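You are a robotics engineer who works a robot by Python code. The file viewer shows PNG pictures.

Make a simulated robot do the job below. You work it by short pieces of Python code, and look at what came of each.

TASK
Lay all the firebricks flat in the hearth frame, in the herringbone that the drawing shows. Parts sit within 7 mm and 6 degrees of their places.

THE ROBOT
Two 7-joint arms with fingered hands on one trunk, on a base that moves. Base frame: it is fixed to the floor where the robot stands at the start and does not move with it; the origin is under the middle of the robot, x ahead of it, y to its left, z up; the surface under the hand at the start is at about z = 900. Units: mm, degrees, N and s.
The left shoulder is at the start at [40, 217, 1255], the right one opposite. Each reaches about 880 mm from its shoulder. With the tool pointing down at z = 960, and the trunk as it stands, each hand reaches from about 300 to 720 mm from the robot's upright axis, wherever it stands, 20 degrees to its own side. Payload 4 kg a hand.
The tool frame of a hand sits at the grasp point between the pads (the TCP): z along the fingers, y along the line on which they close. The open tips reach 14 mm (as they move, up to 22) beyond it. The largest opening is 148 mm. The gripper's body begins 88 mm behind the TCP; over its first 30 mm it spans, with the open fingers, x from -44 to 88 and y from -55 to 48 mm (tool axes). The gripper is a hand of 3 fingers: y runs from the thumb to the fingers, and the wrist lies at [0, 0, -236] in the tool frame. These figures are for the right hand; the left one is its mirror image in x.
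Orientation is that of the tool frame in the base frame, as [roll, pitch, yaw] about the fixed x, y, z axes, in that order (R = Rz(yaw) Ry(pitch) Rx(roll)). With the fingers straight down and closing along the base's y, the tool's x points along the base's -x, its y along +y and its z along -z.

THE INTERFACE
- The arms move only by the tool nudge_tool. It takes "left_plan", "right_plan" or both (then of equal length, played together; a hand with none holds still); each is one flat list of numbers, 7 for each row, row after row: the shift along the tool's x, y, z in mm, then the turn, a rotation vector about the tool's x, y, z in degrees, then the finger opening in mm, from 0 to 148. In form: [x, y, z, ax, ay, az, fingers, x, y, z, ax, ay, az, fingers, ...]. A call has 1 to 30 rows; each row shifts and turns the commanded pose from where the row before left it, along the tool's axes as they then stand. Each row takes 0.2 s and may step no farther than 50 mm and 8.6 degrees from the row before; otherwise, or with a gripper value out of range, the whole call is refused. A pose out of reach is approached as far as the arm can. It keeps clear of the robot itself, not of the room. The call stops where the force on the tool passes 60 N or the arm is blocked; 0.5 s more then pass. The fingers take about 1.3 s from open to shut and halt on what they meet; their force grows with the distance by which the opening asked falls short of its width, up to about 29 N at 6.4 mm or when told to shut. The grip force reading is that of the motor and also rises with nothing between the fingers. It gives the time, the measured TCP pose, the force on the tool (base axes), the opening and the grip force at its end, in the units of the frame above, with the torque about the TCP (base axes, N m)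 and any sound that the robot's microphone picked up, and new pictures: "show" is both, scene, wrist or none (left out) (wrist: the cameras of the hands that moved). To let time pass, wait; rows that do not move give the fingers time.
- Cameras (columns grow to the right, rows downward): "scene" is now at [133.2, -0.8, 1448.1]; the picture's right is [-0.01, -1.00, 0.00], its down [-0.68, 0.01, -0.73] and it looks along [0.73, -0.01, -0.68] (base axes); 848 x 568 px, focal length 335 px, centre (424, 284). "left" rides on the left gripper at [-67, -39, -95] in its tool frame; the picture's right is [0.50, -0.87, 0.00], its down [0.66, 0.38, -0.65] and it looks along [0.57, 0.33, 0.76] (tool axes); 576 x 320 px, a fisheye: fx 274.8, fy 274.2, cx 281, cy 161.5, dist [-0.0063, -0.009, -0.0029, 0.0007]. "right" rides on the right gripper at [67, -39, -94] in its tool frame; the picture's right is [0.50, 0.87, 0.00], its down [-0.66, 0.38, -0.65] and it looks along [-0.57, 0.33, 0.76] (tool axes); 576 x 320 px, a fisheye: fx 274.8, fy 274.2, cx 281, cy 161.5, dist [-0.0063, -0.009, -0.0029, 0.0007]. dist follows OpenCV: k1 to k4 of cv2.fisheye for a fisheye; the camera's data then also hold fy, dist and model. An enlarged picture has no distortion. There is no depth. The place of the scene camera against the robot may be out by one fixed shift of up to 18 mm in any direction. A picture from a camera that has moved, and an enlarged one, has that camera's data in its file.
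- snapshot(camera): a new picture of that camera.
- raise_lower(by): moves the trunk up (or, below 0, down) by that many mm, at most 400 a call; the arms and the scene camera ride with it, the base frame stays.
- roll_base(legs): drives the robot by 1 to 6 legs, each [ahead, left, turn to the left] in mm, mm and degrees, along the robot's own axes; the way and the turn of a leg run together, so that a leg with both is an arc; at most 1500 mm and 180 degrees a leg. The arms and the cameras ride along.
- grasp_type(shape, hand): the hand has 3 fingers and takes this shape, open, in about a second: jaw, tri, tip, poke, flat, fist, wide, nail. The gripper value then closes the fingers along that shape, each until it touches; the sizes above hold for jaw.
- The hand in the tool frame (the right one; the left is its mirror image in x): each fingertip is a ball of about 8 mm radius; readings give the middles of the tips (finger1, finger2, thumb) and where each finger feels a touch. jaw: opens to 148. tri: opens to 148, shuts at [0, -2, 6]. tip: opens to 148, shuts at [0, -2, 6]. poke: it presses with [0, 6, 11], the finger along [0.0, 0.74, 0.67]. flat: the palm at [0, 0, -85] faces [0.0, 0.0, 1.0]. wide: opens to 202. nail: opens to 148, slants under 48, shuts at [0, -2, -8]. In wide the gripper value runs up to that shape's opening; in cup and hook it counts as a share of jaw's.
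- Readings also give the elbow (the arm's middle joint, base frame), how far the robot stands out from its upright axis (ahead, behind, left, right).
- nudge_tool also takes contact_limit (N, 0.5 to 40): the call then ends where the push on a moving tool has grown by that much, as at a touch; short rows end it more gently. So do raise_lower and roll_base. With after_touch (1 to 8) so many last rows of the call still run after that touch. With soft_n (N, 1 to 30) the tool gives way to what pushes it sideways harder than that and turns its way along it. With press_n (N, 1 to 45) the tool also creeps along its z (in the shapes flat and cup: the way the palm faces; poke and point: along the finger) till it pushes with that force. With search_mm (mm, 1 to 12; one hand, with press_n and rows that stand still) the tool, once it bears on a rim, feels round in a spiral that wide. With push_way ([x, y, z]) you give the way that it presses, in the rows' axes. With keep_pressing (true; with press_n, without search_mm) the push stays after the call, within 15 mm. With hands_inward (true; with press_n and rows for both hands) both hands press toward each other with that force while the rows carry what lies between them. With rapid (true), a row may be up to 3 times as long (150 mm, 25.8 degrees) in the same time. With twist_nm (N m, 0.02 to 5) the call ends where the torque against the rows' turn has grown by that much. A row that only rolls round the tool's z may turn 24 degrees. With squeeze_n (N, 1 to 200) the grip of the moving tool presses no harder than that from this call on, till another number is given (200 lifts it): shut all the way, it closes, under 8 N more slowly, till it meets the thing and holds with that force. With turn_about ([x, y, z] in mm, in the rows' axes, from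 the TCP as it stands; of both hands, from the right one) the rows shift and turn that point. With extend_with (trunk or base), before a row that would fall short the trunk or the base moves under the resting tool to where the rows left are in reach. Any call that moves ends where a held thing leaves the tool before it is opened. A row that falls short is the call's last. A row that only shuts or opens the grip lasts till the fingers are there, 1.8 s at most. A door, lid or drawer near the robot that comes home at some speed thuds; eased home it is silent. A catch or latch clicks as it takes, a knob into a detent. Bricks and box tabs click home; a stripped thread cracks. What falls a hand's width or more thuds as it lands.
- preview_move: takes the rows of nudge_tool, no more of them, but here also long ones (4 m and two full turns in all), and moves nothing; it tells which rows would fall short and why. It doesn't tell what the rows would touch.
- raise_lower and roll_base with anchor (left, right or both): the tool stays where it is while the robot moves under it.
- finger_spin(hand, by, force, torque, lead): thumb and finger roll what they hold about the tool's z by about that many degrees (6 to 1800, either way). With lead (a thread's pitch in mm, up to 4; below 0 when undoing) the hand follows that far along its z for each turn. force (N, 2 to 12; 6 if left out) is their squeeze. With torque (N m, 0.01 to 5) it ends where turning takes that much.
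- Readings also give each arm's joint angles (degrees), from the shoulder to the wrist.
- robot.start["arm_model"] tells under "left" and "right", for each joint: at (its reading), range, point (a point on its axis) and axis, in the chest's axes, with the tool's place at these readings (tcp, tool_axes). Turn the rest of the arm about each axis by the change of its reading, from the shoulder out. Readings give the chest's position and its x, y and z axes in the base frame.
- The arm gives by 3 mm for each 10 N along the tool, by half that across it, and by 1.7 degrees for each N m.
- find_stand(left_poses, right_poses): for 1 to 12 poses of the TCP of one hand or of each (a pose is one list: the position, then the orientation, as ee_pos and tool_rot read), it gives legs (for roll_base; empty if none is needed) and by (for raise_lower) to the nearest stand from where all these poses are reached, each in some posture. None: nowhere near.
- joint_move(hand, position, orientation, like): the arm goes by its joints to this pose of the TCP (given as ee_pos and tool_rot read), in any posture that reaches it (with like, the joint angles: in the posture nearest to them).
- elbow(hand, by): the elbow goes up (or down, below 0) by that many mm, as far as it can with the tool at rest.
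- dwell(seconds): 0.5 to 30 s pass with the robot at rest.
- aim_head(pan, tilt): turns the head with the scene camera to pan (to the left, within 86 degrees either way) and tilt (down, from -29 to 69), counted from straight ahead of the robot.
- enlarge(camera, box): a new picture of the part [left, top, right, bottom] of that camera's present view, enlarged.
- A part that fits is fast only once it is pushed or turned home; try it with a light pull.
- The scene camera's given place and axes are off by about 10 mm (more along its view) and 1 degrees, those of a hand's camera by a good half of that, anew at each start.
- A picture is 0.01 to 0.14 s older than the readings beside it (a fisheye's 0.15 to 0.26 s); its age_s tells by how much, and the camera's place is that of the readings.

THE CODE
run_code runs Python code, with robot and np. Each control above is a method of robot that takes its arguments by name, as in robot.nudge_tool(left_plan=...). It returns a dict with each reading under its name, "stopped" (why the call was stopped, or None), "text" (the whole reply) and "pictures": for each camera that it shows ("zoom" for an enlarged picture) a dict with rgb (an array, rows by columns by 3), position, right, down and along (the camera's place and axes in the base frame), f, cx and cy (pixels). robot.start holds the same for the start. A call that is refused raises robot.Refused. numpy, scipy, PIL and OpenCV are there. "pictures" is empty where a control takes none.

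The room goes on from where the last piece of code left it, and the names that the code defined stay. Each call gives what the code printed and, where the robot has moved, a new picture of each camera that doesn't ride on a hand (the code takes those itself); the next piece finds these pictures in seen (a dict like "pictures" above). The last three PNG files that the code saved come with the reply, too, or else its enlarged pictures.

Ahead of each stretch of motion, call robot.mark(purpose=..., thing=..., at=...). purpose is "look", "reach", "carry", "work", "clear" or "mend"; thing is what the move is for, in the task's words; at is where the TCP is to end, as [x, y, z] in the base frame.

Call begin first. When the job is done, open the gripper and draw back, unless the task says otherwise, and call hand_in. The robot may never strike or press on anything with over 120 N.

Request:
begin()

```text
The code runs in /workdir/runs/start0.
time_s: 0.0
left_ee_pos: [409.2, 194.3, 1270.2]
left_tool_rot: [-180.0, -0.2, 179.9]
left_force: [0.3, -0.2, -0.1]
left_torque: [0.04, 0.04, 0.01]
left_gripper_width: 148.1
left_gripper_force: 0.1
left_shape: jaw
left_fingertips: [[-70.9, 41.3, 6.3], [71.1, 41.4, 5.9], [0.0, -81.7, 5.9]]
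left_joint angles: [126.9, 40.9, -93.0, 105.5, -103.1, 128.4, -68.4]
left_elbow: [278.2, 433.3, 1434.5]
right_ee_pos: [354.6, -143.7, 1246.5]
right_tool_rot: [180.0, -0.1, 179.9]
right_force: [0.4, -0.5, 0.6]
right_torque: [0.01, 0.0, 0.03]
right_gripper_width: 147.8
right_gripper_force: 0.2
right_shape: jaw
right_fingertips: [[70.4, 41.5, 6.1], [-71.2, 41.2, 5.7], [0.1, -81.8, 6.4]]
right_joint angles: [111.7, 35.1, -70.2, 117.6, -111.0, 138.9, 128.0]
right_elbow: [329.5, -401.4, 1380.6]
trunk travel left (down, up): [-425.0, 81.0]
robot x, y, heading: [4.2, 0.2, -0.1]
stands out: [503.0, 276.0, 499.0, 475.0]
chest position: [5.0, -0.3, 1253.3]
chest axes: [[1.0, 0.0, -0.0041], [0.0, 1.0, -0.0002], [0.0041, 0.0002, 1.0]]
head pan, tilt: [-0.6, 42.8]
at 0 s; pictures: scene
```

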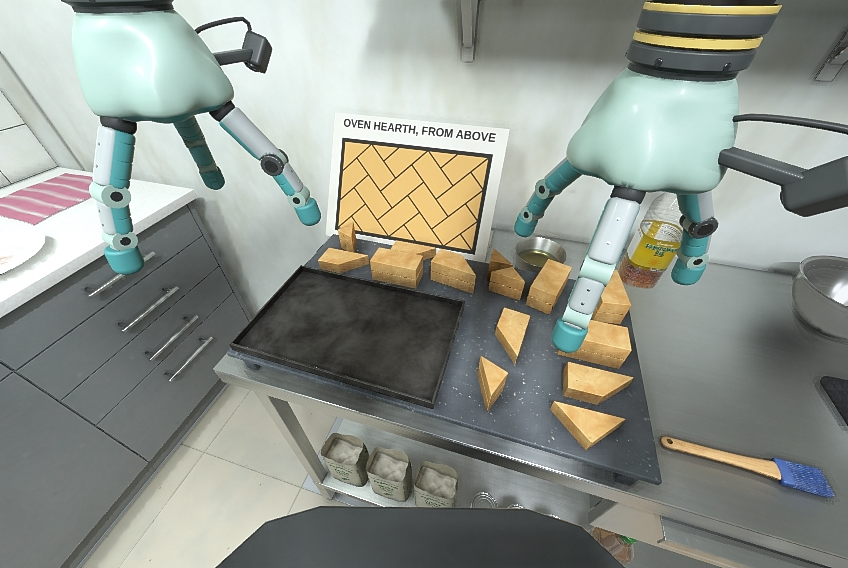

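```python
import json
from PIL import Image
print({k:v for k,v in robot.start.items() if k not in('pictures','text')})
s=robot.snapshot(camera='scene')
p=s['pictures']['scene']
print({k:v for k,v in p.items() if k!='rgb'})
z1=robot.enlarge(camera='scene',box=[320,105,520,265])
z2=robot.enlarge(camera='scene',box=[290,200,500,340])
z3=robot.enlarge(camera='scene',box=[450,220,680,470])
for z in (z1,z2,z3): 
    q=z['pictures']['zoom'];print(q['rgb'].shape,{k:v for k,v in q.items() if k!='rgb'})
```

```text
{'stopped': None, 'time_s': 0.0, 'left_ee_pos': [409.2, 194.3, 1270.2], 'left_tool_rot': [-180.0, -0.2, 179.9], 'left_force': [0.3, -0.2, -0.1], 'left_torque': [0.04, 0.04, 0.01], 'left_gripper_width': 148.1, 'left_gripper_force': 0.1, 'left_shape': 'jaw', 'left_fingertips': [[-70.9, 41.3, 6.3], [71.1, 41.4, 5.9], [0.0, -81.7, 5.9]], 'left_joint angles': [126.9, 40.9, -93.0, 105.5, -103.1, 128.4, -68.4], 'left_elbow': [278.2, 433.3, 1434.5], 'right_ee_pos': [354.6, -143.7, 1246.5], 'right_tool_rot': [180.0, -0.1, 179.9], 'right_force': [0.4, -0.5, 0.6], 'right_torque': [0.01, 0.0, 0.03], 'right_gripper_width': 147.8, 'right_gripper_force': 0.2, 'right_shape': 'jaw', 'right_fingertips': [[70.4, 41.5, 6.1], [-71.2, 41.2, 5.7], [0.1, -81.8, 6.4]], 'right_joint angles': [111.7, 35.1, -70.2, 117.6, -111.0, 138.9, 128.0], 'right_elbow': [329.5, -401.4, 1380.6], 'trunk travel left (down, up)': [-425.0, 81.0], 'robot x, y, heading': [4.2, 0.2, -0.1], 'stands out': [503.0, 276.0, 499.0, 475.0], 'chest position': [5.0, -0.3, 1253.3], 'chest axes': [[1.0, 0.0, -0.0041], [0.0, 1.0, -0.0002], [0.0041, 0.0002, 1.0]], 'head pan, tilt': [-0.6, 42.8], 'arm_model': {'left': {'at': [126.93, 40.86, -92.98, 105.51, -103.13, 128.39, -68.37], 'range': [[-66.0, 170.0], [-23.0, 147.0], [-147.0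, 147.0], [2.0, 144.0], [-164.0, 164.0], [-164.0, 164.0], [-172.0, 172.0]], 'point': [[34.8, 146.2, 1.0], [34.8, 216.3, 1.0], [100.9, 288.0, 51.1], [271.6, 432.5, 178.6], [326.4, 365.1, 214.0], [396.4, 194.6, 255.2], [396.8, 194.6, 200.2]], 'axis': [[0.0, -1.0, -0.0002], [-0.6042, -0.0002, 0.7969], [-0.6027, -0.6541, -0.4571], [0.5762, 0.0395, -0.8163], [-0.3707, 0.9028, -0.218], [0.3154, 0.8049, 0.5026], [-0.0072, -0.0002, 1.0]], 'slides': [False, False, False, False, False, False, False], 'tcp': [398.1, 194.6, 19.5], 'tool_axes': [[-1.0, -0.0003, -0.0072], [-0.0003, 1.0, 0.0002], [0.0072, 0.0002, -1.0]]}, 'right': {'at': [111.72, 35.07, -70.18, 117.64, -110.95, 138.9, 127.98], 'range': [[-66.0, 170.0], [-23.0, 147.0], [-147.0, 147.0], [2.0, 144.0], [-164.0, 164.0], [-164.0, 164.0], [-172.0, 172.0]], 'point': [[34.8, -146.7, 0.9], [34.8, -216.8, 0.9], [118.0, -279.8, 34.4], [323.4, -403.5, 128.2], [347.0, -323.8, 171.6], [343.1, -144.6, 231.2], [343.5, -144.5, 176.2]], 'axis': [[0.0, -1.0, -0.0002], [0.3739, 0.0002, -0.9275], [0.7591, -0.5746, 0.3059], [-0.5324, -0.2777, 0.7997], [-0.0204, 0.9486, 0.3158], [-0.5297, 0.6832, -0.5027], [0.0061, 0.0011, -1.0]], 'slides': [False, False, False, False, False, False, False], 'tcp': [344.6, -144.3, -4.4], 'tool_axes': [[-1.0, 0.0003, -0.0061], [0.0003, 1.0, 0.0011], [0.0061, 0.0011, -1.0]]}}}
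{'position': array([ 1.3320e+02, -8.0000e-01,  1.4481e+03]), 'right': array([-1.000e-02, -9.999e-01,  2.000e-04]), 'down': array([-0.6829,  0.0067, -0.7305]), 'along': array([ 0.7305, -0.0075, -0.6829]), 'f': 334.6, 'cx': 424.0, 'cy': 284.0, 'age_s': 0.106}
(568, 848, 3) {'position': array([ 1.3320e+02, -8.0000e-01,  1.4481e+03]), 'right': array([-1.000e-02, -9.999e-01,  2.000e-04]), 'down': array([-0.6829,  0.0067, -0.7305]), 'along': array([ 0.7305, -0.0075, -0.6829]), 'f': 1188.0, 'cx': 438.2, 'cy': 635.5, 'age_s': 0.106}
(568, 848, 3) {'position': array([ 1.3320e+02, -8.0000e-01,  1.4481e+03]), 'right': array([-1.000e-02, -9.999e-01,  2.000e-04]), 'down': array([-0.6829,  0.0067, -0.7305]), 'along': array([ 0.7305, -0.0075, -0.6829]), 'f': 1351.3, 'cx': 541.1, 'cy': 340.5, 'age_s': 0.106}
(568, 848, 3) {'position': array([ 1.3320e+02, -8.0000e-01,  1.4481e+03]), 'right': array([-1.000e-02, -9.999e-01,  2.000e-04]), 'down': array([-0.6829,  0.0067, -0.7305]), 'along': array([ 0.7305, -0.0075, -0.6829]), 'f': 760.3, 'cx': 103.6, 'cy': 145.4, 'age_s': 0.106}
at 0 s; pictures: 003_zoom.png, 004_zoom.png, 005_zoom.png
```

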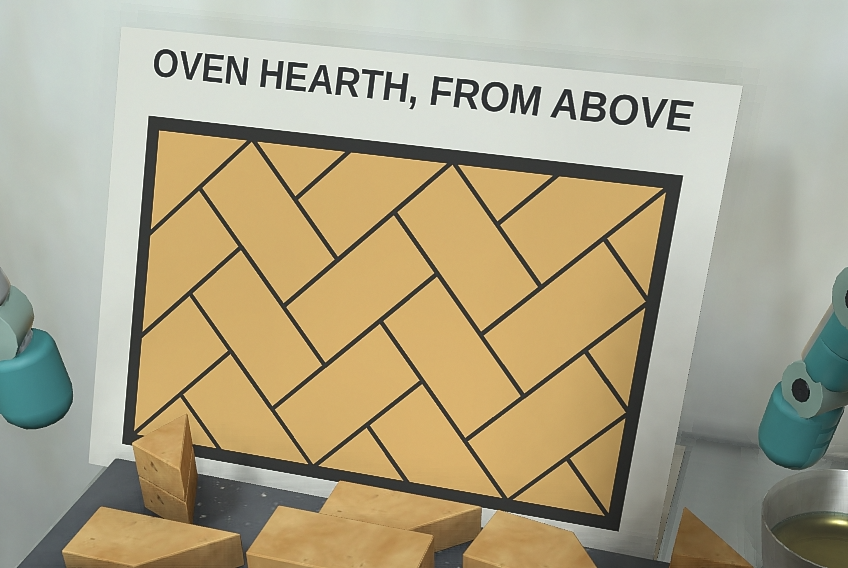

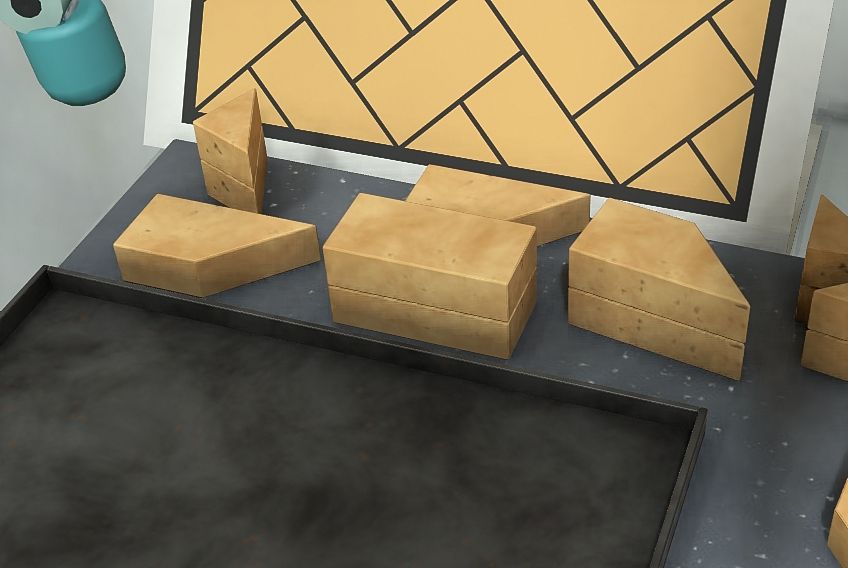

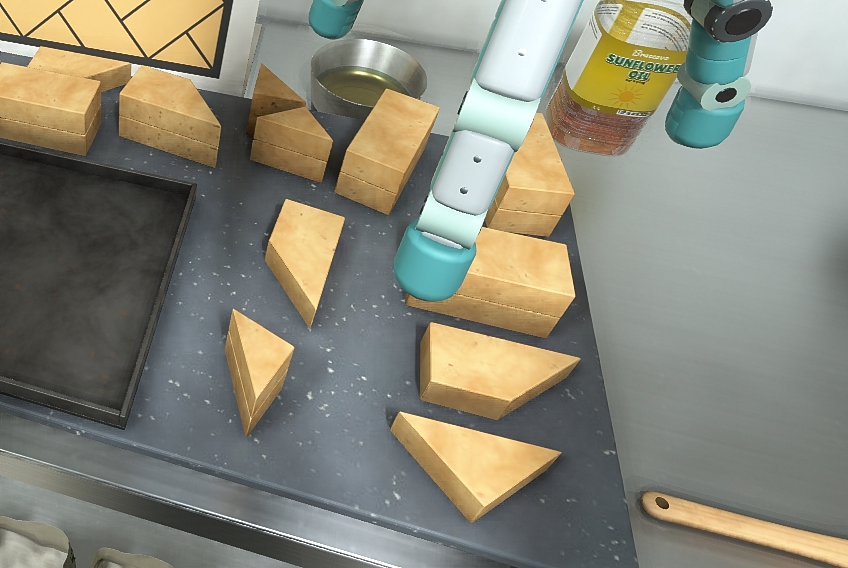

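```python
import cv2
def save(a,n): Image.fromarray(a).save(n)
zd=z1['pictures']['zoom']
src=np.float32([[157,129],[668,189],[611,517],[133,436]])
H=cv2.getPerspectiveTransform(src,np.float32([[50,50],[1050,50],[1050,700],[50,700]]))
save(cv2.warpPerspective(zd['rgb'],H,(1100,750)),'draw.png')
L0=robot.snapshot(camera='left')['pictures']['left']
R0=robot.snapshot(camera='right')['pictures']['right']
for q in (L0,R0): print({k:v for k,v in q.items() if k!='rgb'})
save(cv2.resize(L0['rgb'],None,fx=2,fy=2,interpolation=cv2.INTER_CUBIC),'l.png');save(cv2.resize(R0['rgb'],None,fx=2,fy=2,interpolation=cv2.INTER_CUBIC),'r.png')
```

```text
{'position': array([ 476.2,  155.7, 1363.3]), 'right': array([-4.988e-01, -8.668e-01,  3.000e-04]), 'down': array([-0.6551,  0.3772,  0.6546]), 'along': array([-0.5675,  0.3263, -0.7559]), 'f': 274.8, 'cx': 281.0, 'cy': 161.5, 'fy': 274.2, 'dist': array([-0.0063, -0.009 , -0.0029,  0.0007]), 'model': 'fisheye', 'age_s': 0.252}
{'position': array([ 288.4, -181.8, 1340.4]), 'right': array([-0.4996,  0.8663,  0.0013]), 'down': array([0.6572, 0.3781, 0.6521]), 'along': array([ 0.5644,  0.3266, -0.7581]), 'f': 274.8, 'cx': 281.0, 'cy': 161.5, 'fy': 274.2, 'dist': array([-0.0063, -0.009 , -0.0029,  0.0007]), 'model': 'fisheye', 'age_s': 0.197}
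at 0 s; pictures: draw.png, l.png, r.png
```

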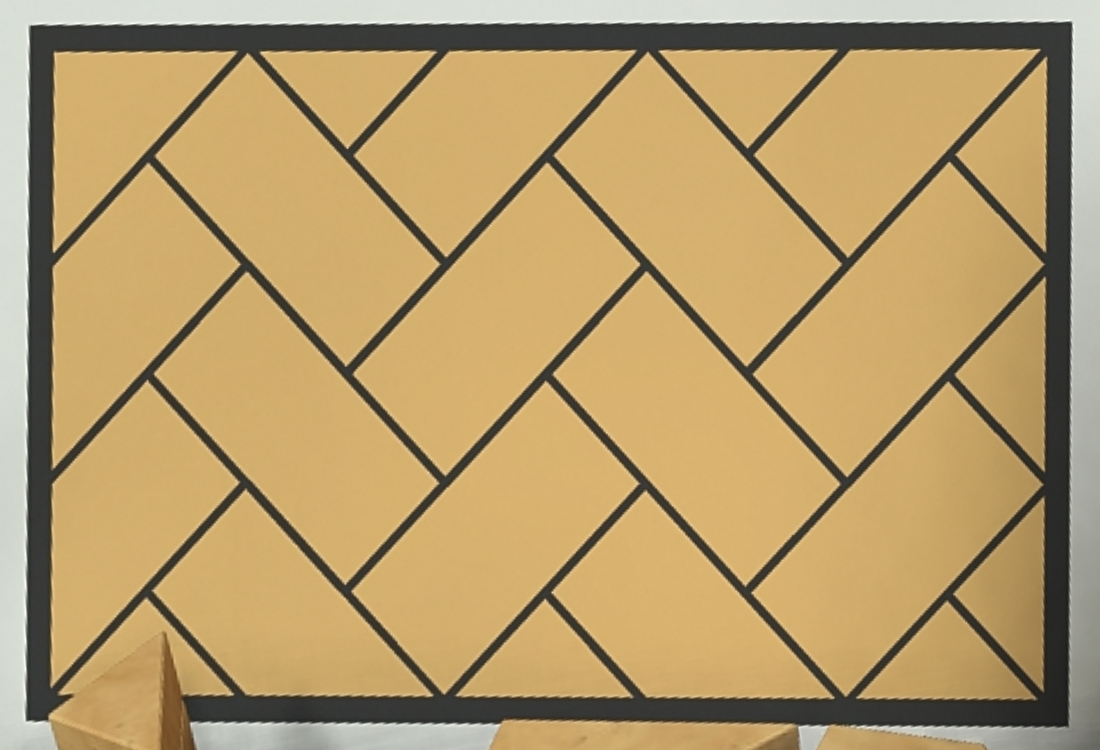

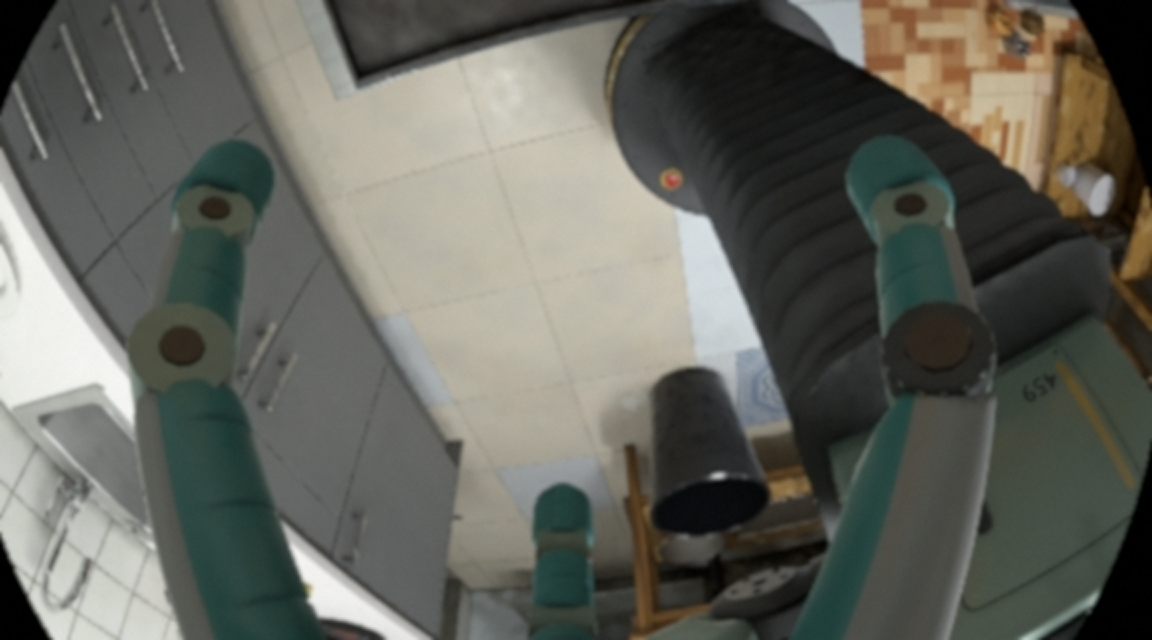

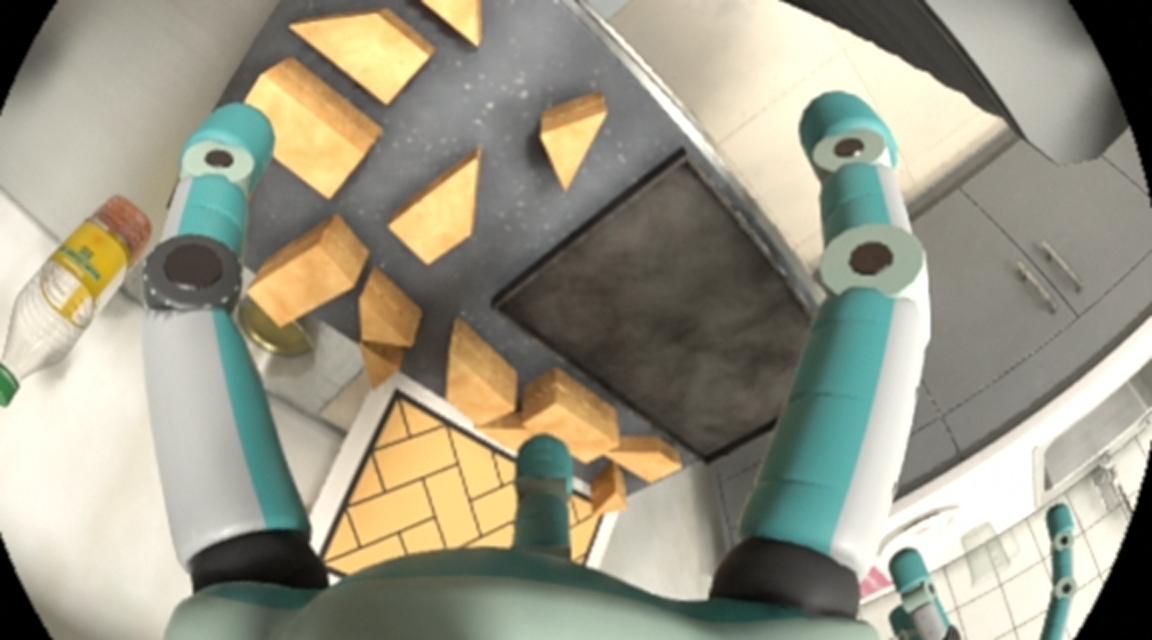

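```python
def zoom(box,cam='scene'):
    return robot.enlarge(camera=cam,box=[int(b) for b in box])['pictures']['zoom']
Z={}
Z['fl']=zoom([205,300,346,394])
Z['fr']=zoom([370,340,511,434])
Z['fing']=zoom([500,170,740,360])
```

```text
at 0 s; pictures: 008_zoom.png, 009_zoom.png, 010_zoom.png
```

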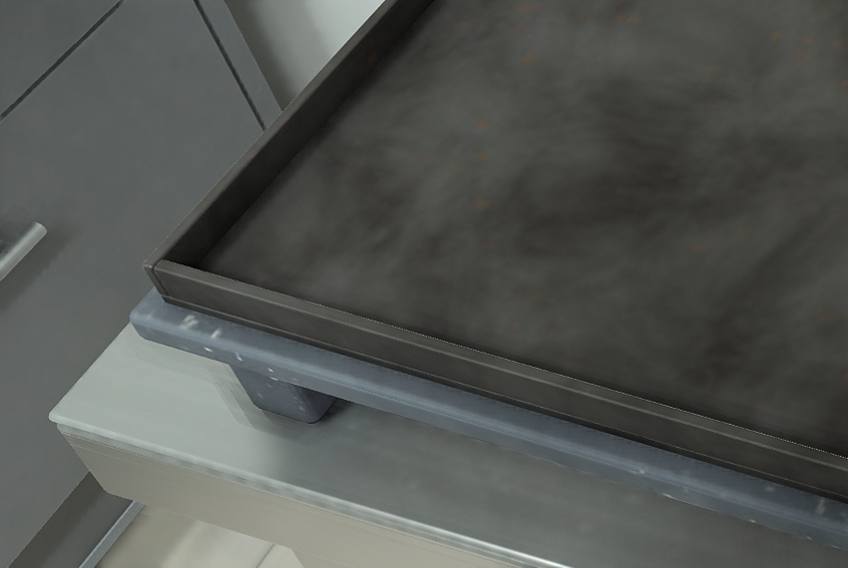

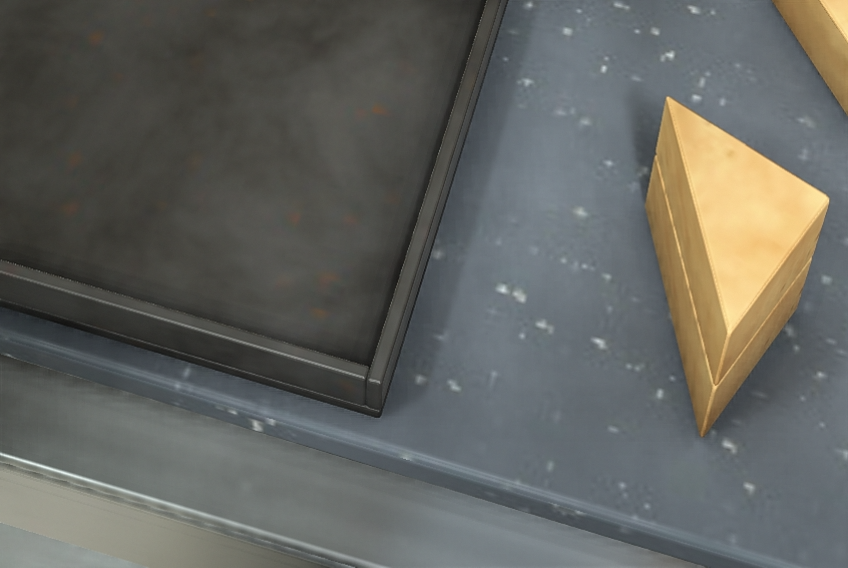

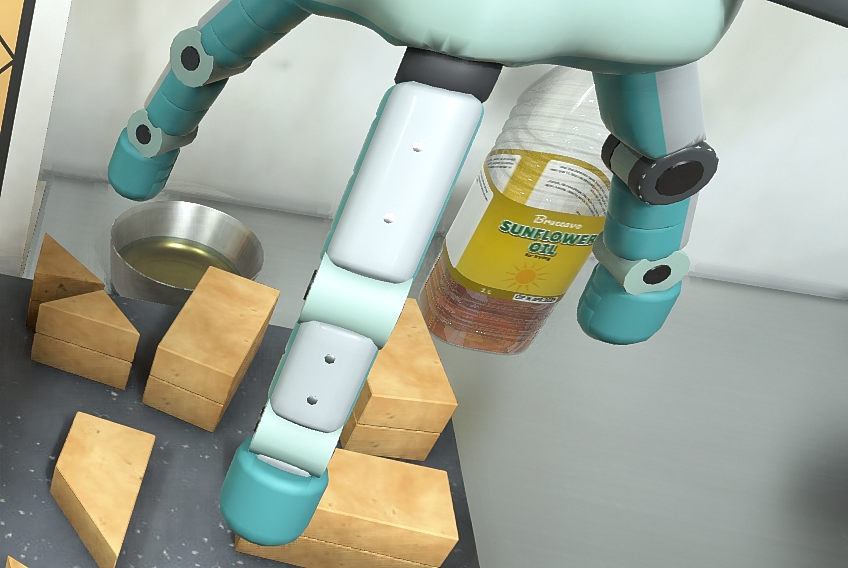

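```python
import pickle,time
def mosaic(box,S=5,cam='scene'):
    # returns camera dict with big rgb at scale S
    l,t,r,b=box
    tw,th=int(848/S),int(568/S)
    W,Hh=int((r-l)*S),int((b-t)*S)
    out=np.zeros((Hh,W,3),np.float32);wt=np.zeros((Hh,W),np.float32)
    f0=334.6
    F=f0*S;CX=(424-l)*S;CY=(284-t)*S
    xs=np.linspace(l,r-tw,int(np.ceil((r-l-4)/(tw-4)))).round().astype(int) if r-l>tw else [l]
    ys=np.linspace(t,b-th,int(np.ceil((b-t-4)/(th-4)))).round().astype(int) if b-t>th else [t]
    for x in xs:
        for y in ys:
            q=zoom([x,y,x+tw,y+th],cam)
            k=F/q['f']
            # pixel centres: continuous coords u=i+0.5
            M=np.float32([[k,0,CX-k*q['cx']+0.5*k-0.5],[0,k,CY-k*q['cy']+0.5*k-0.5]])
            im=cv2.warpAffine(q['rgb'].astype(np.float32),M,(W,Hh),flags=cv2.INTER_LINEAR)
            m=np.zeros(q['rgb'].shape[:2],np.float32);m[2:-2,2:-2]=1
            m=cv2.warpAffine(m,M,(W,Hh),flags=cv2.INTER_NEAREST)
            out+=im*m[...,None];wt+=m
    out=(out/np.maximum(wt,1e-3)[...,None]).clip(0,255).astype(np.uint8)
    c={k:q[k] for k in('position','right','down','along')}
    c.update(rgb=out,f=F,cx=CX,cy=CY)
    return c
t0=time.time()
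M0=mosaic([200,100,690,500],5)
print(time.time()-t0,M0['rgb'].shape)
def proj(c,P):
    P=np.asarray(P,float);d=P-c['position']
    x=d@c['right'];y=d@c['down'];z=d@c['along']
    if c.get('model')=='fisheye':
        r=np.hypot(x,y);th=np.arctan2(r,z);k=c['dist']
        td=th*(1+k[0]*th**2+k[1]*th**4+k[2]*th**6+k[3]*th**8)
        s=td/np.maximum(r,1e-9)
        return np.stack([c['cx']+c['f']*x*s,c['cy']+c['fy']*y*s],-1)
    return np.stack([c['cx']+c['f']*x/z,c['cy']+c['f']*y/z],-1)
def ray(c,uv):
    uv=np.asarray(uv,float)
    x=(uv[...,0]-c['cx'])/c['f'];y=(uv[...,1]-c['cy'])/c.get('fy',c['f'])
    if c.get('model')=='fisheye':
        td=np.hypot(x,y);th=td.copy();k=c['dist']
        for _ in range(8): th=td/(1+k[0]*th**2+k[1]*th**4+k[2]*th**6+k[3]*th**8)
        s=np.sin(th)/np.maximum(td,1e-9)
        return (x*s)[...,None]*c['right']+(y*s)[...,None]*c['down']+np.cos(th)[...,None]*c['along']
    d=x[...,None]*c['right']+y[...,None]*c['down']+c['along']
    return d/np.linalg.norm(d,axis=-1,keepdims=True)
def onz(c,uv,z):
    d=ray(c,uv);t=(z-c['position'][2])/d[...,2]
    return c['position']+d*t[...,None]
def ortho(c,z,x0,x1,y0,y1,s=1.0):
    xs=x1-np.arange(int((x1-x0)*s))/s;ys=y1-np.arange(int((y1-y0)*s))/s
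    X,Y=np.meshgrid(xs,ys,indexing='ij')
    uv=proj(c,np.stack([X,Y,np.full_like(X,z)],-1)).astype(np.float32)-0.5
    return cv2.remap(c['rgb'],uv[...,0],uv[...,1],cv2.INTER_LINEAR)
save(ortho(M0,930,200,950,-500,450,1.3),'o.png')
save(cv2.resize(M0['rgb'],None,fx=0.6,fy=0.6,interpolation=cv2.INTER_AREA),'m.png')
```

```text
12.655628681182861 (2000, 2450, 3)
at 0 s; pictures: o.png, m.png
```

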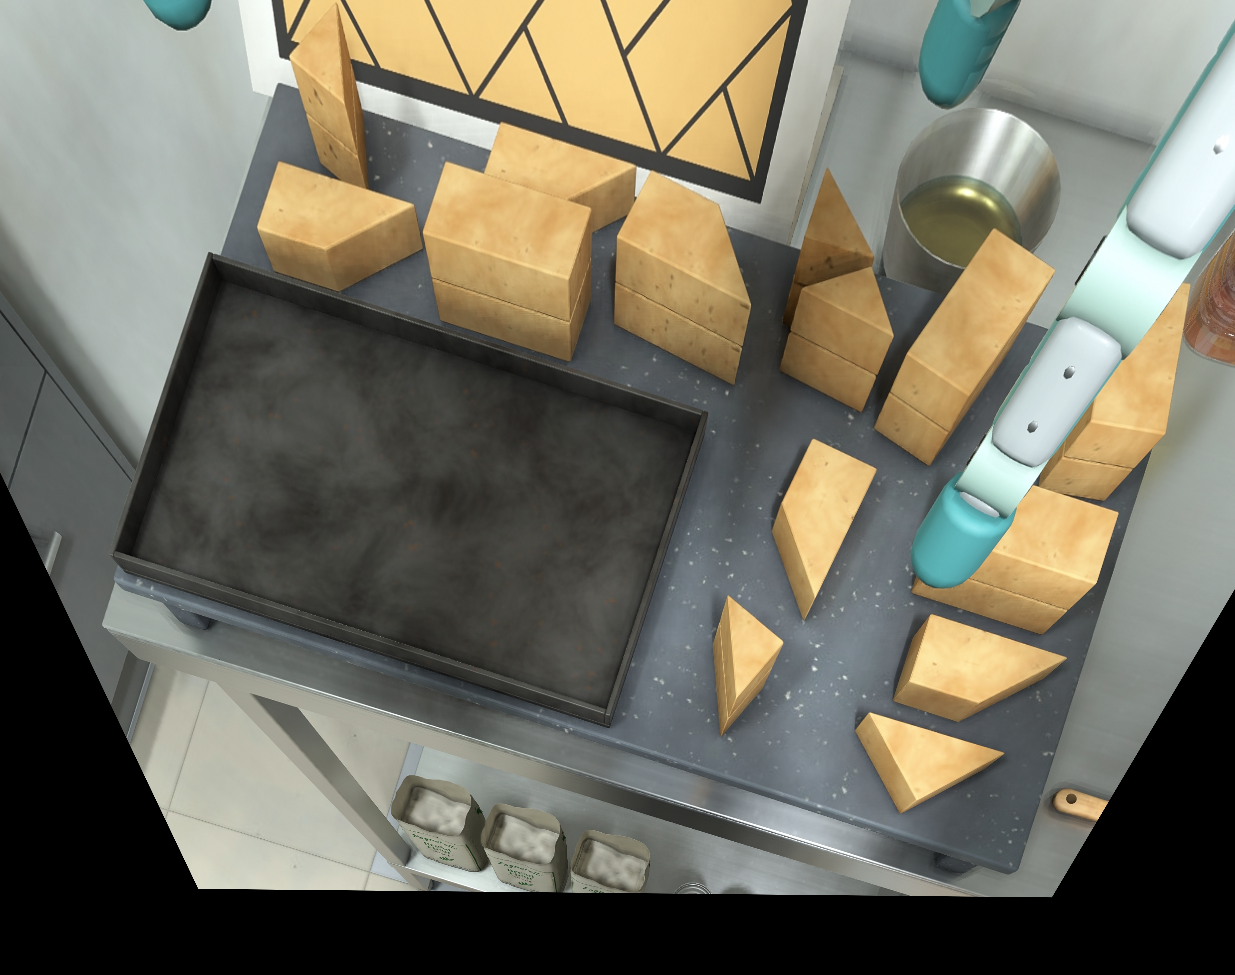

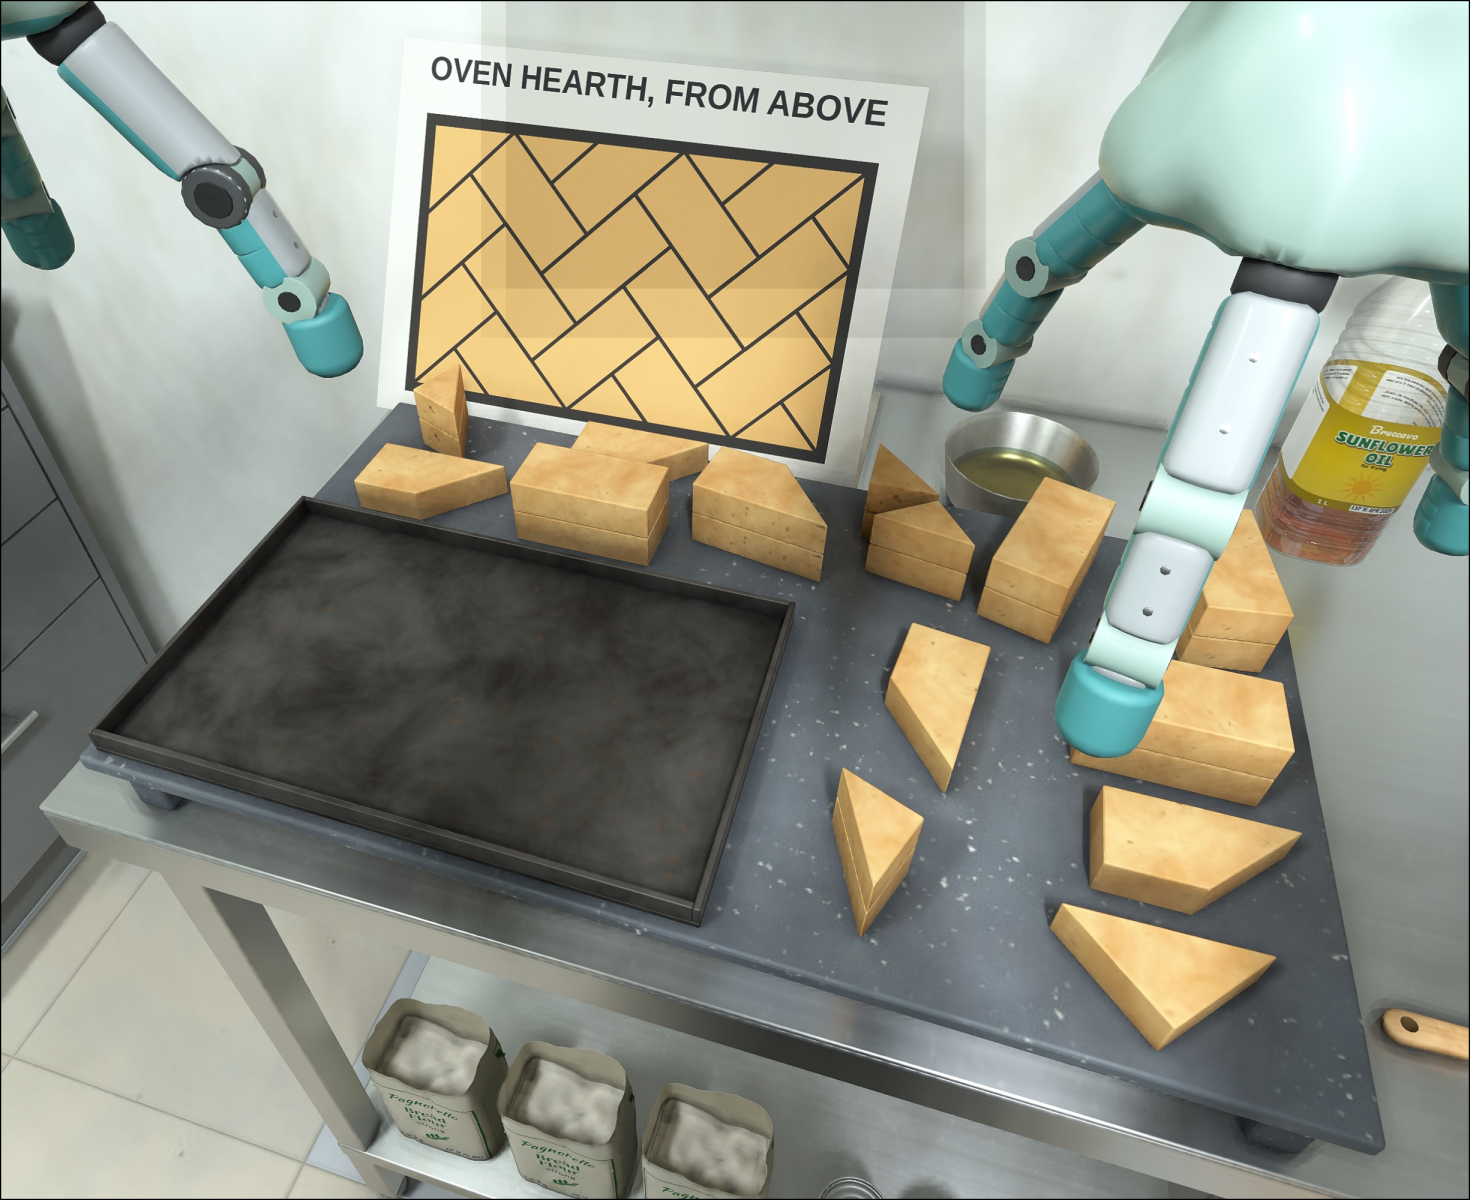

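```python
RZ=[zoom([110,0,330,150],'right'),zoom([220,60,420,240],'right'),zoom([110,90,300,230],'right')]
for q in RZ: print(q['rgb'].shape,{k:v for k,v in q.items() if k!='rgb'})
```

```text
(576, 576, 3) {'position': array([ 288.4, -181.8, 1340.4]), 'right': array([-0.4996,  0.8663,  0.0013]), 'down': array([0.6572, 0.3781, 0.6521]), 'along': array([ 0.5644,  0.3266, -0.7581]), 'f': 543.6, 'cx': 464.0, 'cy': 519.1, 'age_s': 0.197}
(576, 576, 3) {'position': array([ 288.4, -181.8, 1340.4]), 'right': array([-0.4996,  0.8663,  0.0013]), 'down': array([0.6572, 0.3781, 0.6521]), 'along': array([ 0.5644,  0.3266, -0.7581]), 'f': 698.6, 'cx': 165.5, 'cy': 324.4, 'age_s': 0.197}
(576, 576, 3) {'position': array([ 288.4, -181.8, 1340.4]), 'right': array([-0.4996,  0.8663,  0.0013]), 'down': array([0.6572, 0.3781, 0.6521]), 'along': array([ 0.5644,  0.3266, -0.7581]), 'f': 707.7, 'cx': 525.6, 'cy': 292.6, 'age_s': 0.197}
at 0 s; pictures: 023_zoom.png, 024_zoom.png, 025_zoom.png
```

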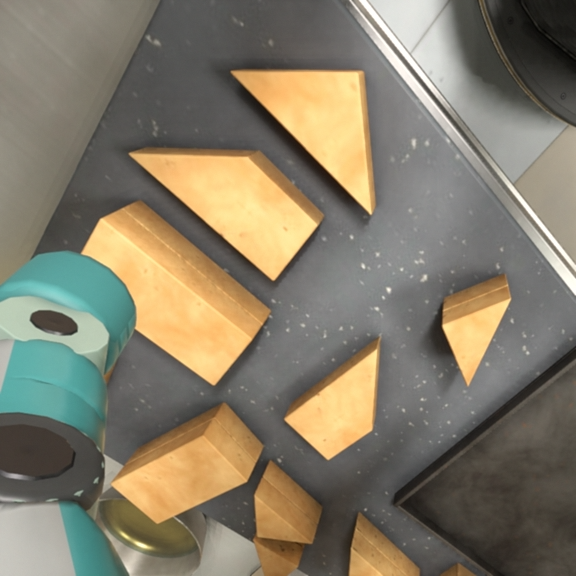

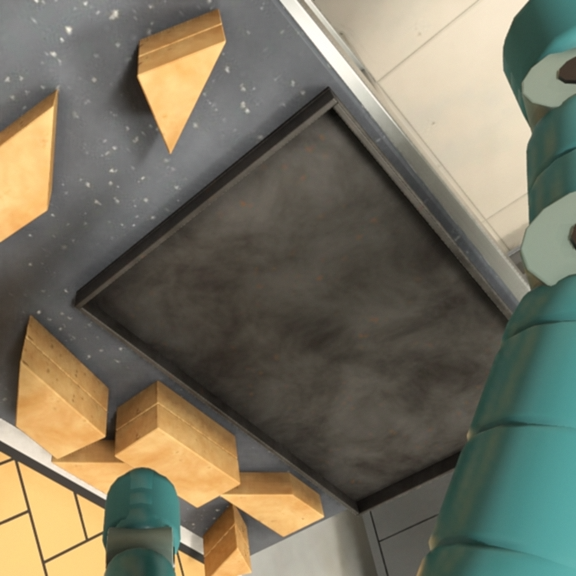

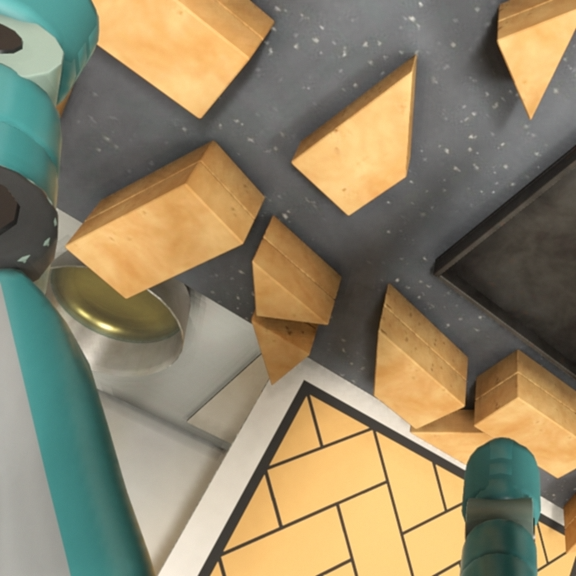

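```python
def tri(obs):
    A=np.zeros((3,3));b=np.zeros(3)
    for c,uv in obs:
        d=ray(c,uv);M=np.eye(3)-np.outer(d,d);A+=M;b+=M@c['position']
    P=np.linalg.solve(A,b)
    return P,[np.linalg.norm(np.cross(ray(c,uv),P-c['position'])) for c,uv in obs]
np.set_printoptions(precision=1,suppress=True,linewidth=160)
pairs=[((1063,904),0,(370,215)),((1276,957),0,(230,71)),((1160,1019),0,(362,71)),
((1105,786),0,(275,281)),((1301,833),0,(129,154)),((1207,880),0,(250,155)),((1103,853),0,(320,220)),
((912,623),0,(328,460)),((990,646),0,(284,418)),((951,765),0,(378,345)),((890,679),0,(374,430)),
((304,497),1,(360,512)),((796,604),1,(77,305)),((702,909),1,(334,100))]
for a,i,b in pairs:
    P,e=tri([(M0,np.array(a)/0.6),(RZ[i],b)]);print(P,np.array(e))
# fingertips projected
from scipy.spatial.transform import Rotation as Ro
def Rm(rpy): return Ro.from_euler('xyz',rpy,degrees=True).as_matrix()
im=p['rgb'].copy();im=cv2.resize(im,None,fx=2,fy=2,interpolation=cv2.INTER_CUBIC)
st=robot.start
for h in('left','right'):
    R=Rm(st[h+'_tool_rot']);
    for t in st[h+'_fingertips']:
        P=np.array(st[h+'_ee_pos'])+R@np.array(t);uv=proj(p,P)*2
        dep=(P-p['position'])@p['along']
        cv2.circle(im,(int(uv[0]),int(uv[1])),int(8*2*p['f']/dep),(255,0,0),1)
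save(im,'o.png')
```

```text
[ 375.8 -194.2  985. ] [2.6 2.6]
[ 348.7 -282.6  988.1] [5.5 5.5]
[ 319.7 -223.3  982.8] [1.1 1.1]
[ 431.8 -228.3 1002.5] [2.4 2.4]
[ 405.4 -315.  1002.8] [5.5 5.5]
[ 376.5 -258.3 1005. ] [2.3 2.3]
[ 389.5 -215.  1004.2] [0.3 0.3]
[ 547.5 -152.3  996.8] [2.6 2.6]
[ 523.6 -192.8 1003.1] [2. 2.]
[ 446.4 -155.8  993.6] [2.8 2.8]
[ 506.7 -132.3  994. ] [2.1 2.1]
[690.8 259.7 967.7] [12.4 12.4]
[572.5 -85.4 985.6] [4.5 4.5]
[380.7 -19.7 965.1] [2.2 2.2]
at 0 s; pictures: o.png
```

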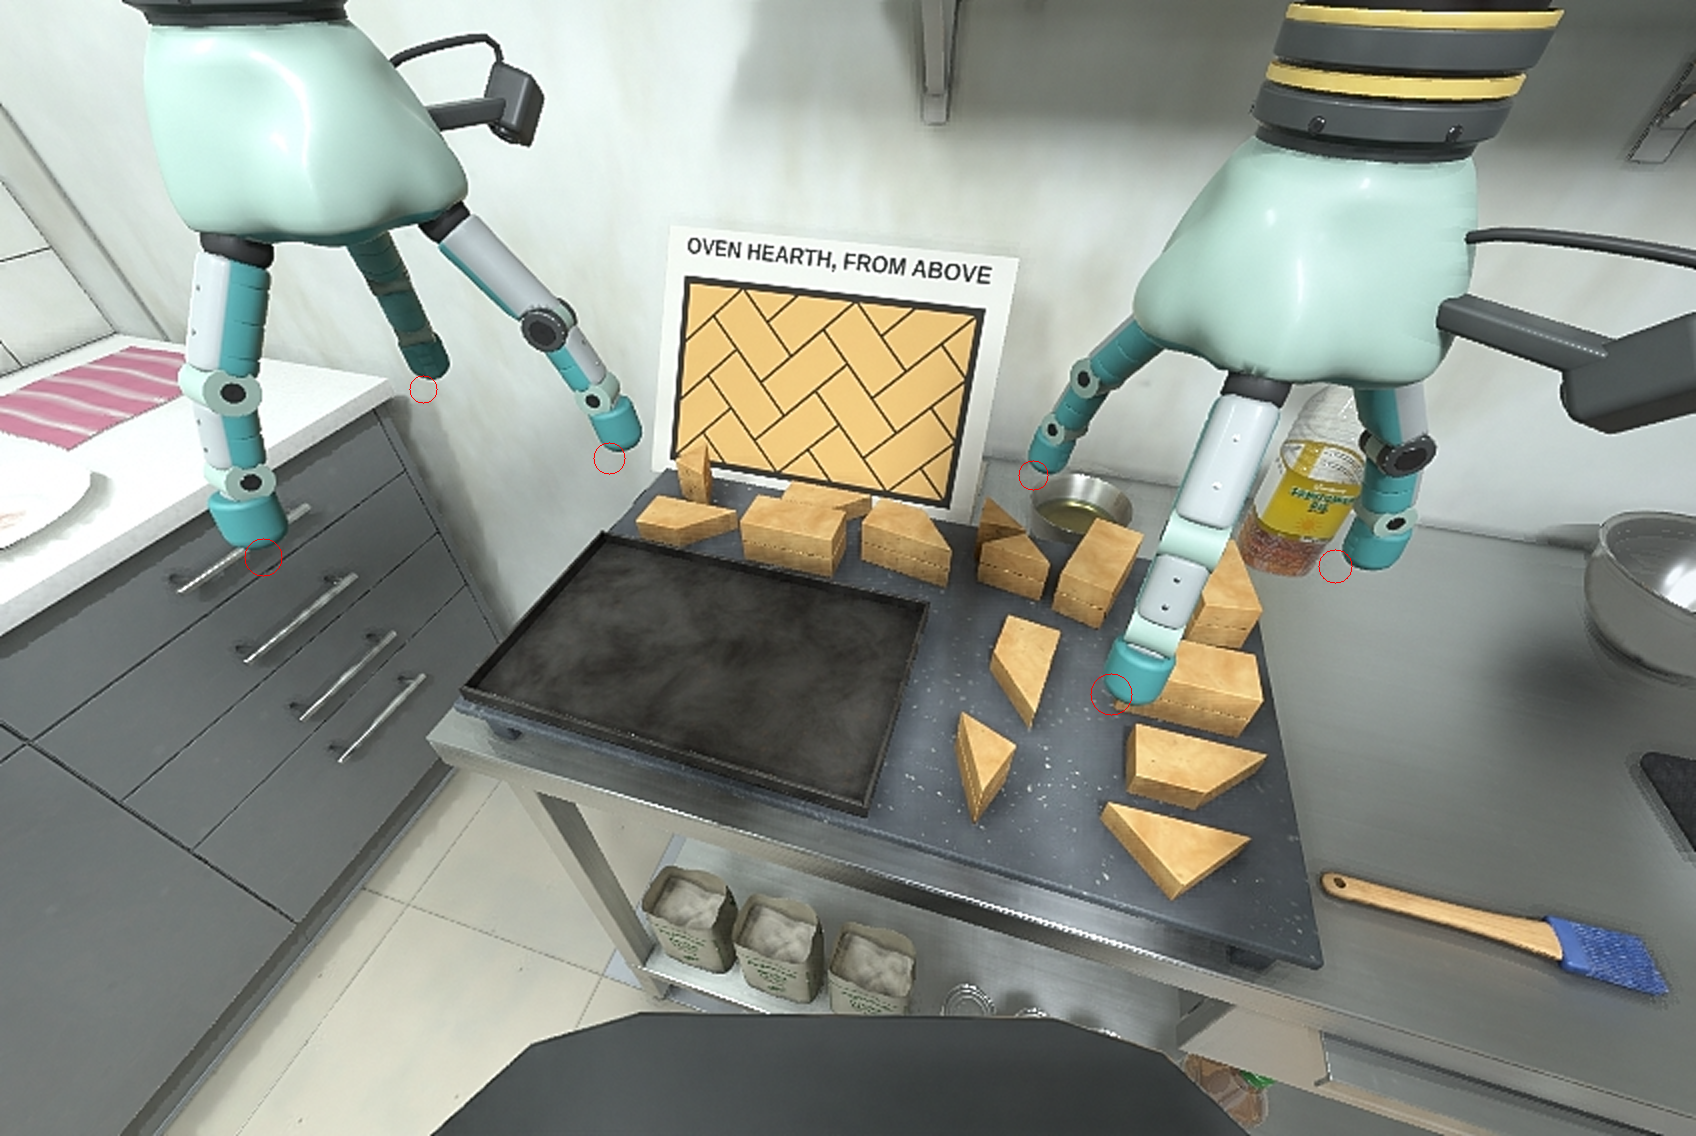

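```python
from scipy.optimize import least_squares
from scipy import ndimage as ndi
# table frame: origin frame centre on slab top, X to the right, Y away, Z up
D=dict(L=107.,W=52.,H=28.,Lt=103.,Ls=49.,Lb=74.,A=395.,B=240.,hf=20.,tw=4.,zf=2.)
def shape(k,D):
    if k=='F': return np.array([[-D['L']/2,-D['W']/2],[D['L']/2,-D['W']/2],[D['L']/2,D['W']/2],[-D['L']/2,D['W']/2]])
    if k=='A': return np.array([[0,0],[D['Lt'],0],[D['Lt']-D['W'],D['W']],[0,D['W']]])   # ccw: C,T,obtuse,D
    if k=='B': return np.array([[0,0],[0,D['W']],[-(D['Lt']-D['W']),D['W']],[-D['Lt'],0]]) # ccw: C,D,obtuse,T
    if k=='S': return np.array([[0,0],[D['Ls'],0],[0,D['Ls']]])
    if k=='G': return np.array([[0,0],[D['Lb'],0],[0,D['Lb']]])
def rot2(t): c,s=np.cos(t),np.sin(t);return np.array([[c,-s],[s,c]])
def poly(k,pose,D): return shape(k,D)@rot2(pose[2]).T+pose[:2]
# picks (0.6 scale): name: kind, levels, {vertex: top px}, {vertex: bottom px}
PK={
'F1':('F',2,{0:(511,484),1:(652,513),2:(669,467),3:(537,443)},{0:(517,540),1:(648,564),2:(667,519)}),
'T1':('A',1,None,None),
'T3':('A',2,{0:(692,483),1:(827,526),2:(786,463),3:(721,446)},{0:(693,535),1:(821,581)}),
'T2':('B',1,{0:(587,422),3:(709,443)},{3:(708,466)}),
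'S1':('S',2,{0:(415,388),1:(456,399),2:(460,364)},{0:(424,444),1:(463,456)}),
'S2':('S',2,{0:(870,484),1:(939,498),2:(881,443)},{}),
'S3':('S',2,{0:(938,500),1:(874,513),2:(974,546)},{1:(866,568),2:(960,600)}),
'F2':('F',2,{0:(1063,588),1:(1115,502),2:(1044,477),3:(991,561)},{0:(1049,643),3:(977,613)}),
'F3':('F',2,{0:(1293,615),1:(1250,510)},{0:(1265,672)}),
'F4':('F',2,{1:(1294,750),2:(1283,682)},{1:(1256,805),0:(1071,762)}),
'T4':('B',1,{0:(1105,786),1:(1103,853),2:(1207,880),3:(1301,833)},{1:(1091,889),2:(1192,914)}),
'T5':('B',1,{0:(990,646),1:(912,623),2:(890,679),3:(951,765)},{3:(946,792)}),
'S4':('S',2,{0:(924,818),1:(843,768),2:(870,884)},{2:(862,937)}),
'G':('G',1,{0:(1160,1019),1:(1276,957),2:(1063,904)},{0:(1158,1050),2:(1051,928)}),
}
PK['T1']=('B',1,{0:(386,443),1:(355,480),2:(415,490),3:(504,466)},{1:(361,505),2:(421,519),3:(508,490)})
FR={0:(90,735),1:(702,909),2:(796,604),3:(304,497)};FRb={1:(700,924),0:(98,752)}
def camT(c,v):
    # v: rotvec(3) of cam->table, position(3)
    R=Ro.from_rotvec(v[:3]).as_matrix();d=dict(c);d.update(right=R[:,0],down=R[:,1],along=R[:,2],position=np.array(v[3:6]));return d
def Rc(c):
    U,_,Vt=np.linalg.svd(np.stack([c['right'],c['down'],c['along']],1));return U@Vt
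yaw0=np.radians(-17.7-90);Rtb=Ro.from_euler('z',yaw0).as_matrix();ctr=onz(M0,np.array(list(FR.values()))/0.6,960).mean(0);ctr[2]=940
v0=np.r_[Ro.from_matrix(Rtb.T@Rc(M0)).as_rotvec(),Rtb.T@(M0['position']-ctr)]
names=list(PK)
def initpose(c,k,lv,top):
    P=onz(c,np.array(list(top.values()))/0.6,lv*D['H'])[:,:2];S=shape(k,D)[list(top)]
    a=P-P.mean(0);b=S-S.mean(0);t=np.arctan2((b[:,0]*a[:,1]-b[:,1]*a[:,0]).sum(),(a*b).sum())
    return np.r_[P.mean(0)-rot2(t)@S.mean(0),t]
c0=camT(M0,v0)
dk=['L','W','H','Lt','Ls','Lb','A','B','hf']
x0=np.r_[v0[:5],[D[k] for k in dk],np.concatenate([initpose(c0,*PK[n][:3]) for n in names])]
def frp(D): return np.array([[-1,-1],[1,-1],[1,1],[-1,1]])*[D['A']/2,D['B']/2]
def res(x):
    c=camT(M0,np.r_[x[:5],v0[5]]);d=dict(D);d.update(zip(dk,x[5:14]));r=[]
    for i,n in enumerate(names):
        k,lv,top,bot=PK[n];P=poly(k,x[14+3*i:17+3*i],d)
        for j,uv in top.items(): r.append(proj(c,np.r_[P[j],lv*d['H']])*0.6-uv)
        for j,uv in bot.items(): r.append(proj(c,np.r_[P[j],0])*0.6-uv)
    P=frp(d)
    for j,uv in FR.items(): r.append(proj(c,np.r_[P[j],d['hf']])*0.6-uv)
    for j,uv in FRb.items(): r.append(proj(c,np.r_[P[j],0])*0.6-uv)
    return np.concatenate(r)
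sol=least_squares(res,x0,loss='soft_l1');x=sol.x
print(np.abs(sol.fun).mean(),np.abs(sol.fun).max())
D.update(zip(dk,x[5:14]));print({k:round(v,1) for k,v in D.items()})
vS0=np.r_[x[:5],v0[5]];print(vS0[3:],v0[3:],np.degrees((Ro.from_rotvec(vS0[:3])*Ro.from_rotvec(v0[:3]).inv()).as_rotvec()))
BR={}
for i,n in enumerate(names):
    k,lv=PK[n][:2]
    for l in range(lv): BR[n+('' if lv==1 else 'lu'[l])]=dict(k=k,pose=x[14+3*i:17+3*i].copy(),z=l*D['H'],lv=l)
def draw(c,BR,sc=1.0,im=None,frame=True,col=(255,0,0)):
    if im is None: im=cv2.resize(c['rgb'],None,fx=sc,fy=sc,interpolation=cv2.INTER_AREA if sc<1 else cv2.INTER_CUBIC)
    def ln(a,b,cl):
        pts=proj(c,np.linspace(a,b,8))*sc-0.5
        cv2.polylines(im,[np.round(pts*16).astype(np.int32)],False,cl,1,cv2.LINE_AA,4)
    for n,b in BR.items():
        P=poly(b['k'],b['pose'],D)
        for j in range(len(P)): ln(np.r_[P[j],b['z']+D['H']],np.r_[P[(j+1)%len(P)],b['z']+D['H']],col)
    if frame:
        P=frp(D)
        for j in range(4): ln(np.r_[P[j],D['hf']],np.r_[P[(j+1)%4],D['hf']],(0,255,0))
    return im
save(draw(camT(M0,vS0),BR,0.7)[350:1300],'o.png')
```

```text
1.2464451471062448 14.071587391539197
{'L': np.float64(105.2), 'W': np.float64(51.1), 'H': np.float64(26.2), 'Lt': np.float64(103.3), 'Ls': np.float64(49.9), 'Lb': np.float64(70.9), 'A': np.float64(387.9), 'B': np.float64(236.8), 'hf': np.float64(16.0), 'tw': 4.0, 'zf': 2.0}
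[ 258.6 -374.3  508.1] [ 248.4 -360.   508.1] [0.7 0.5 0. ]
at 0 s; pictures: o.png
```

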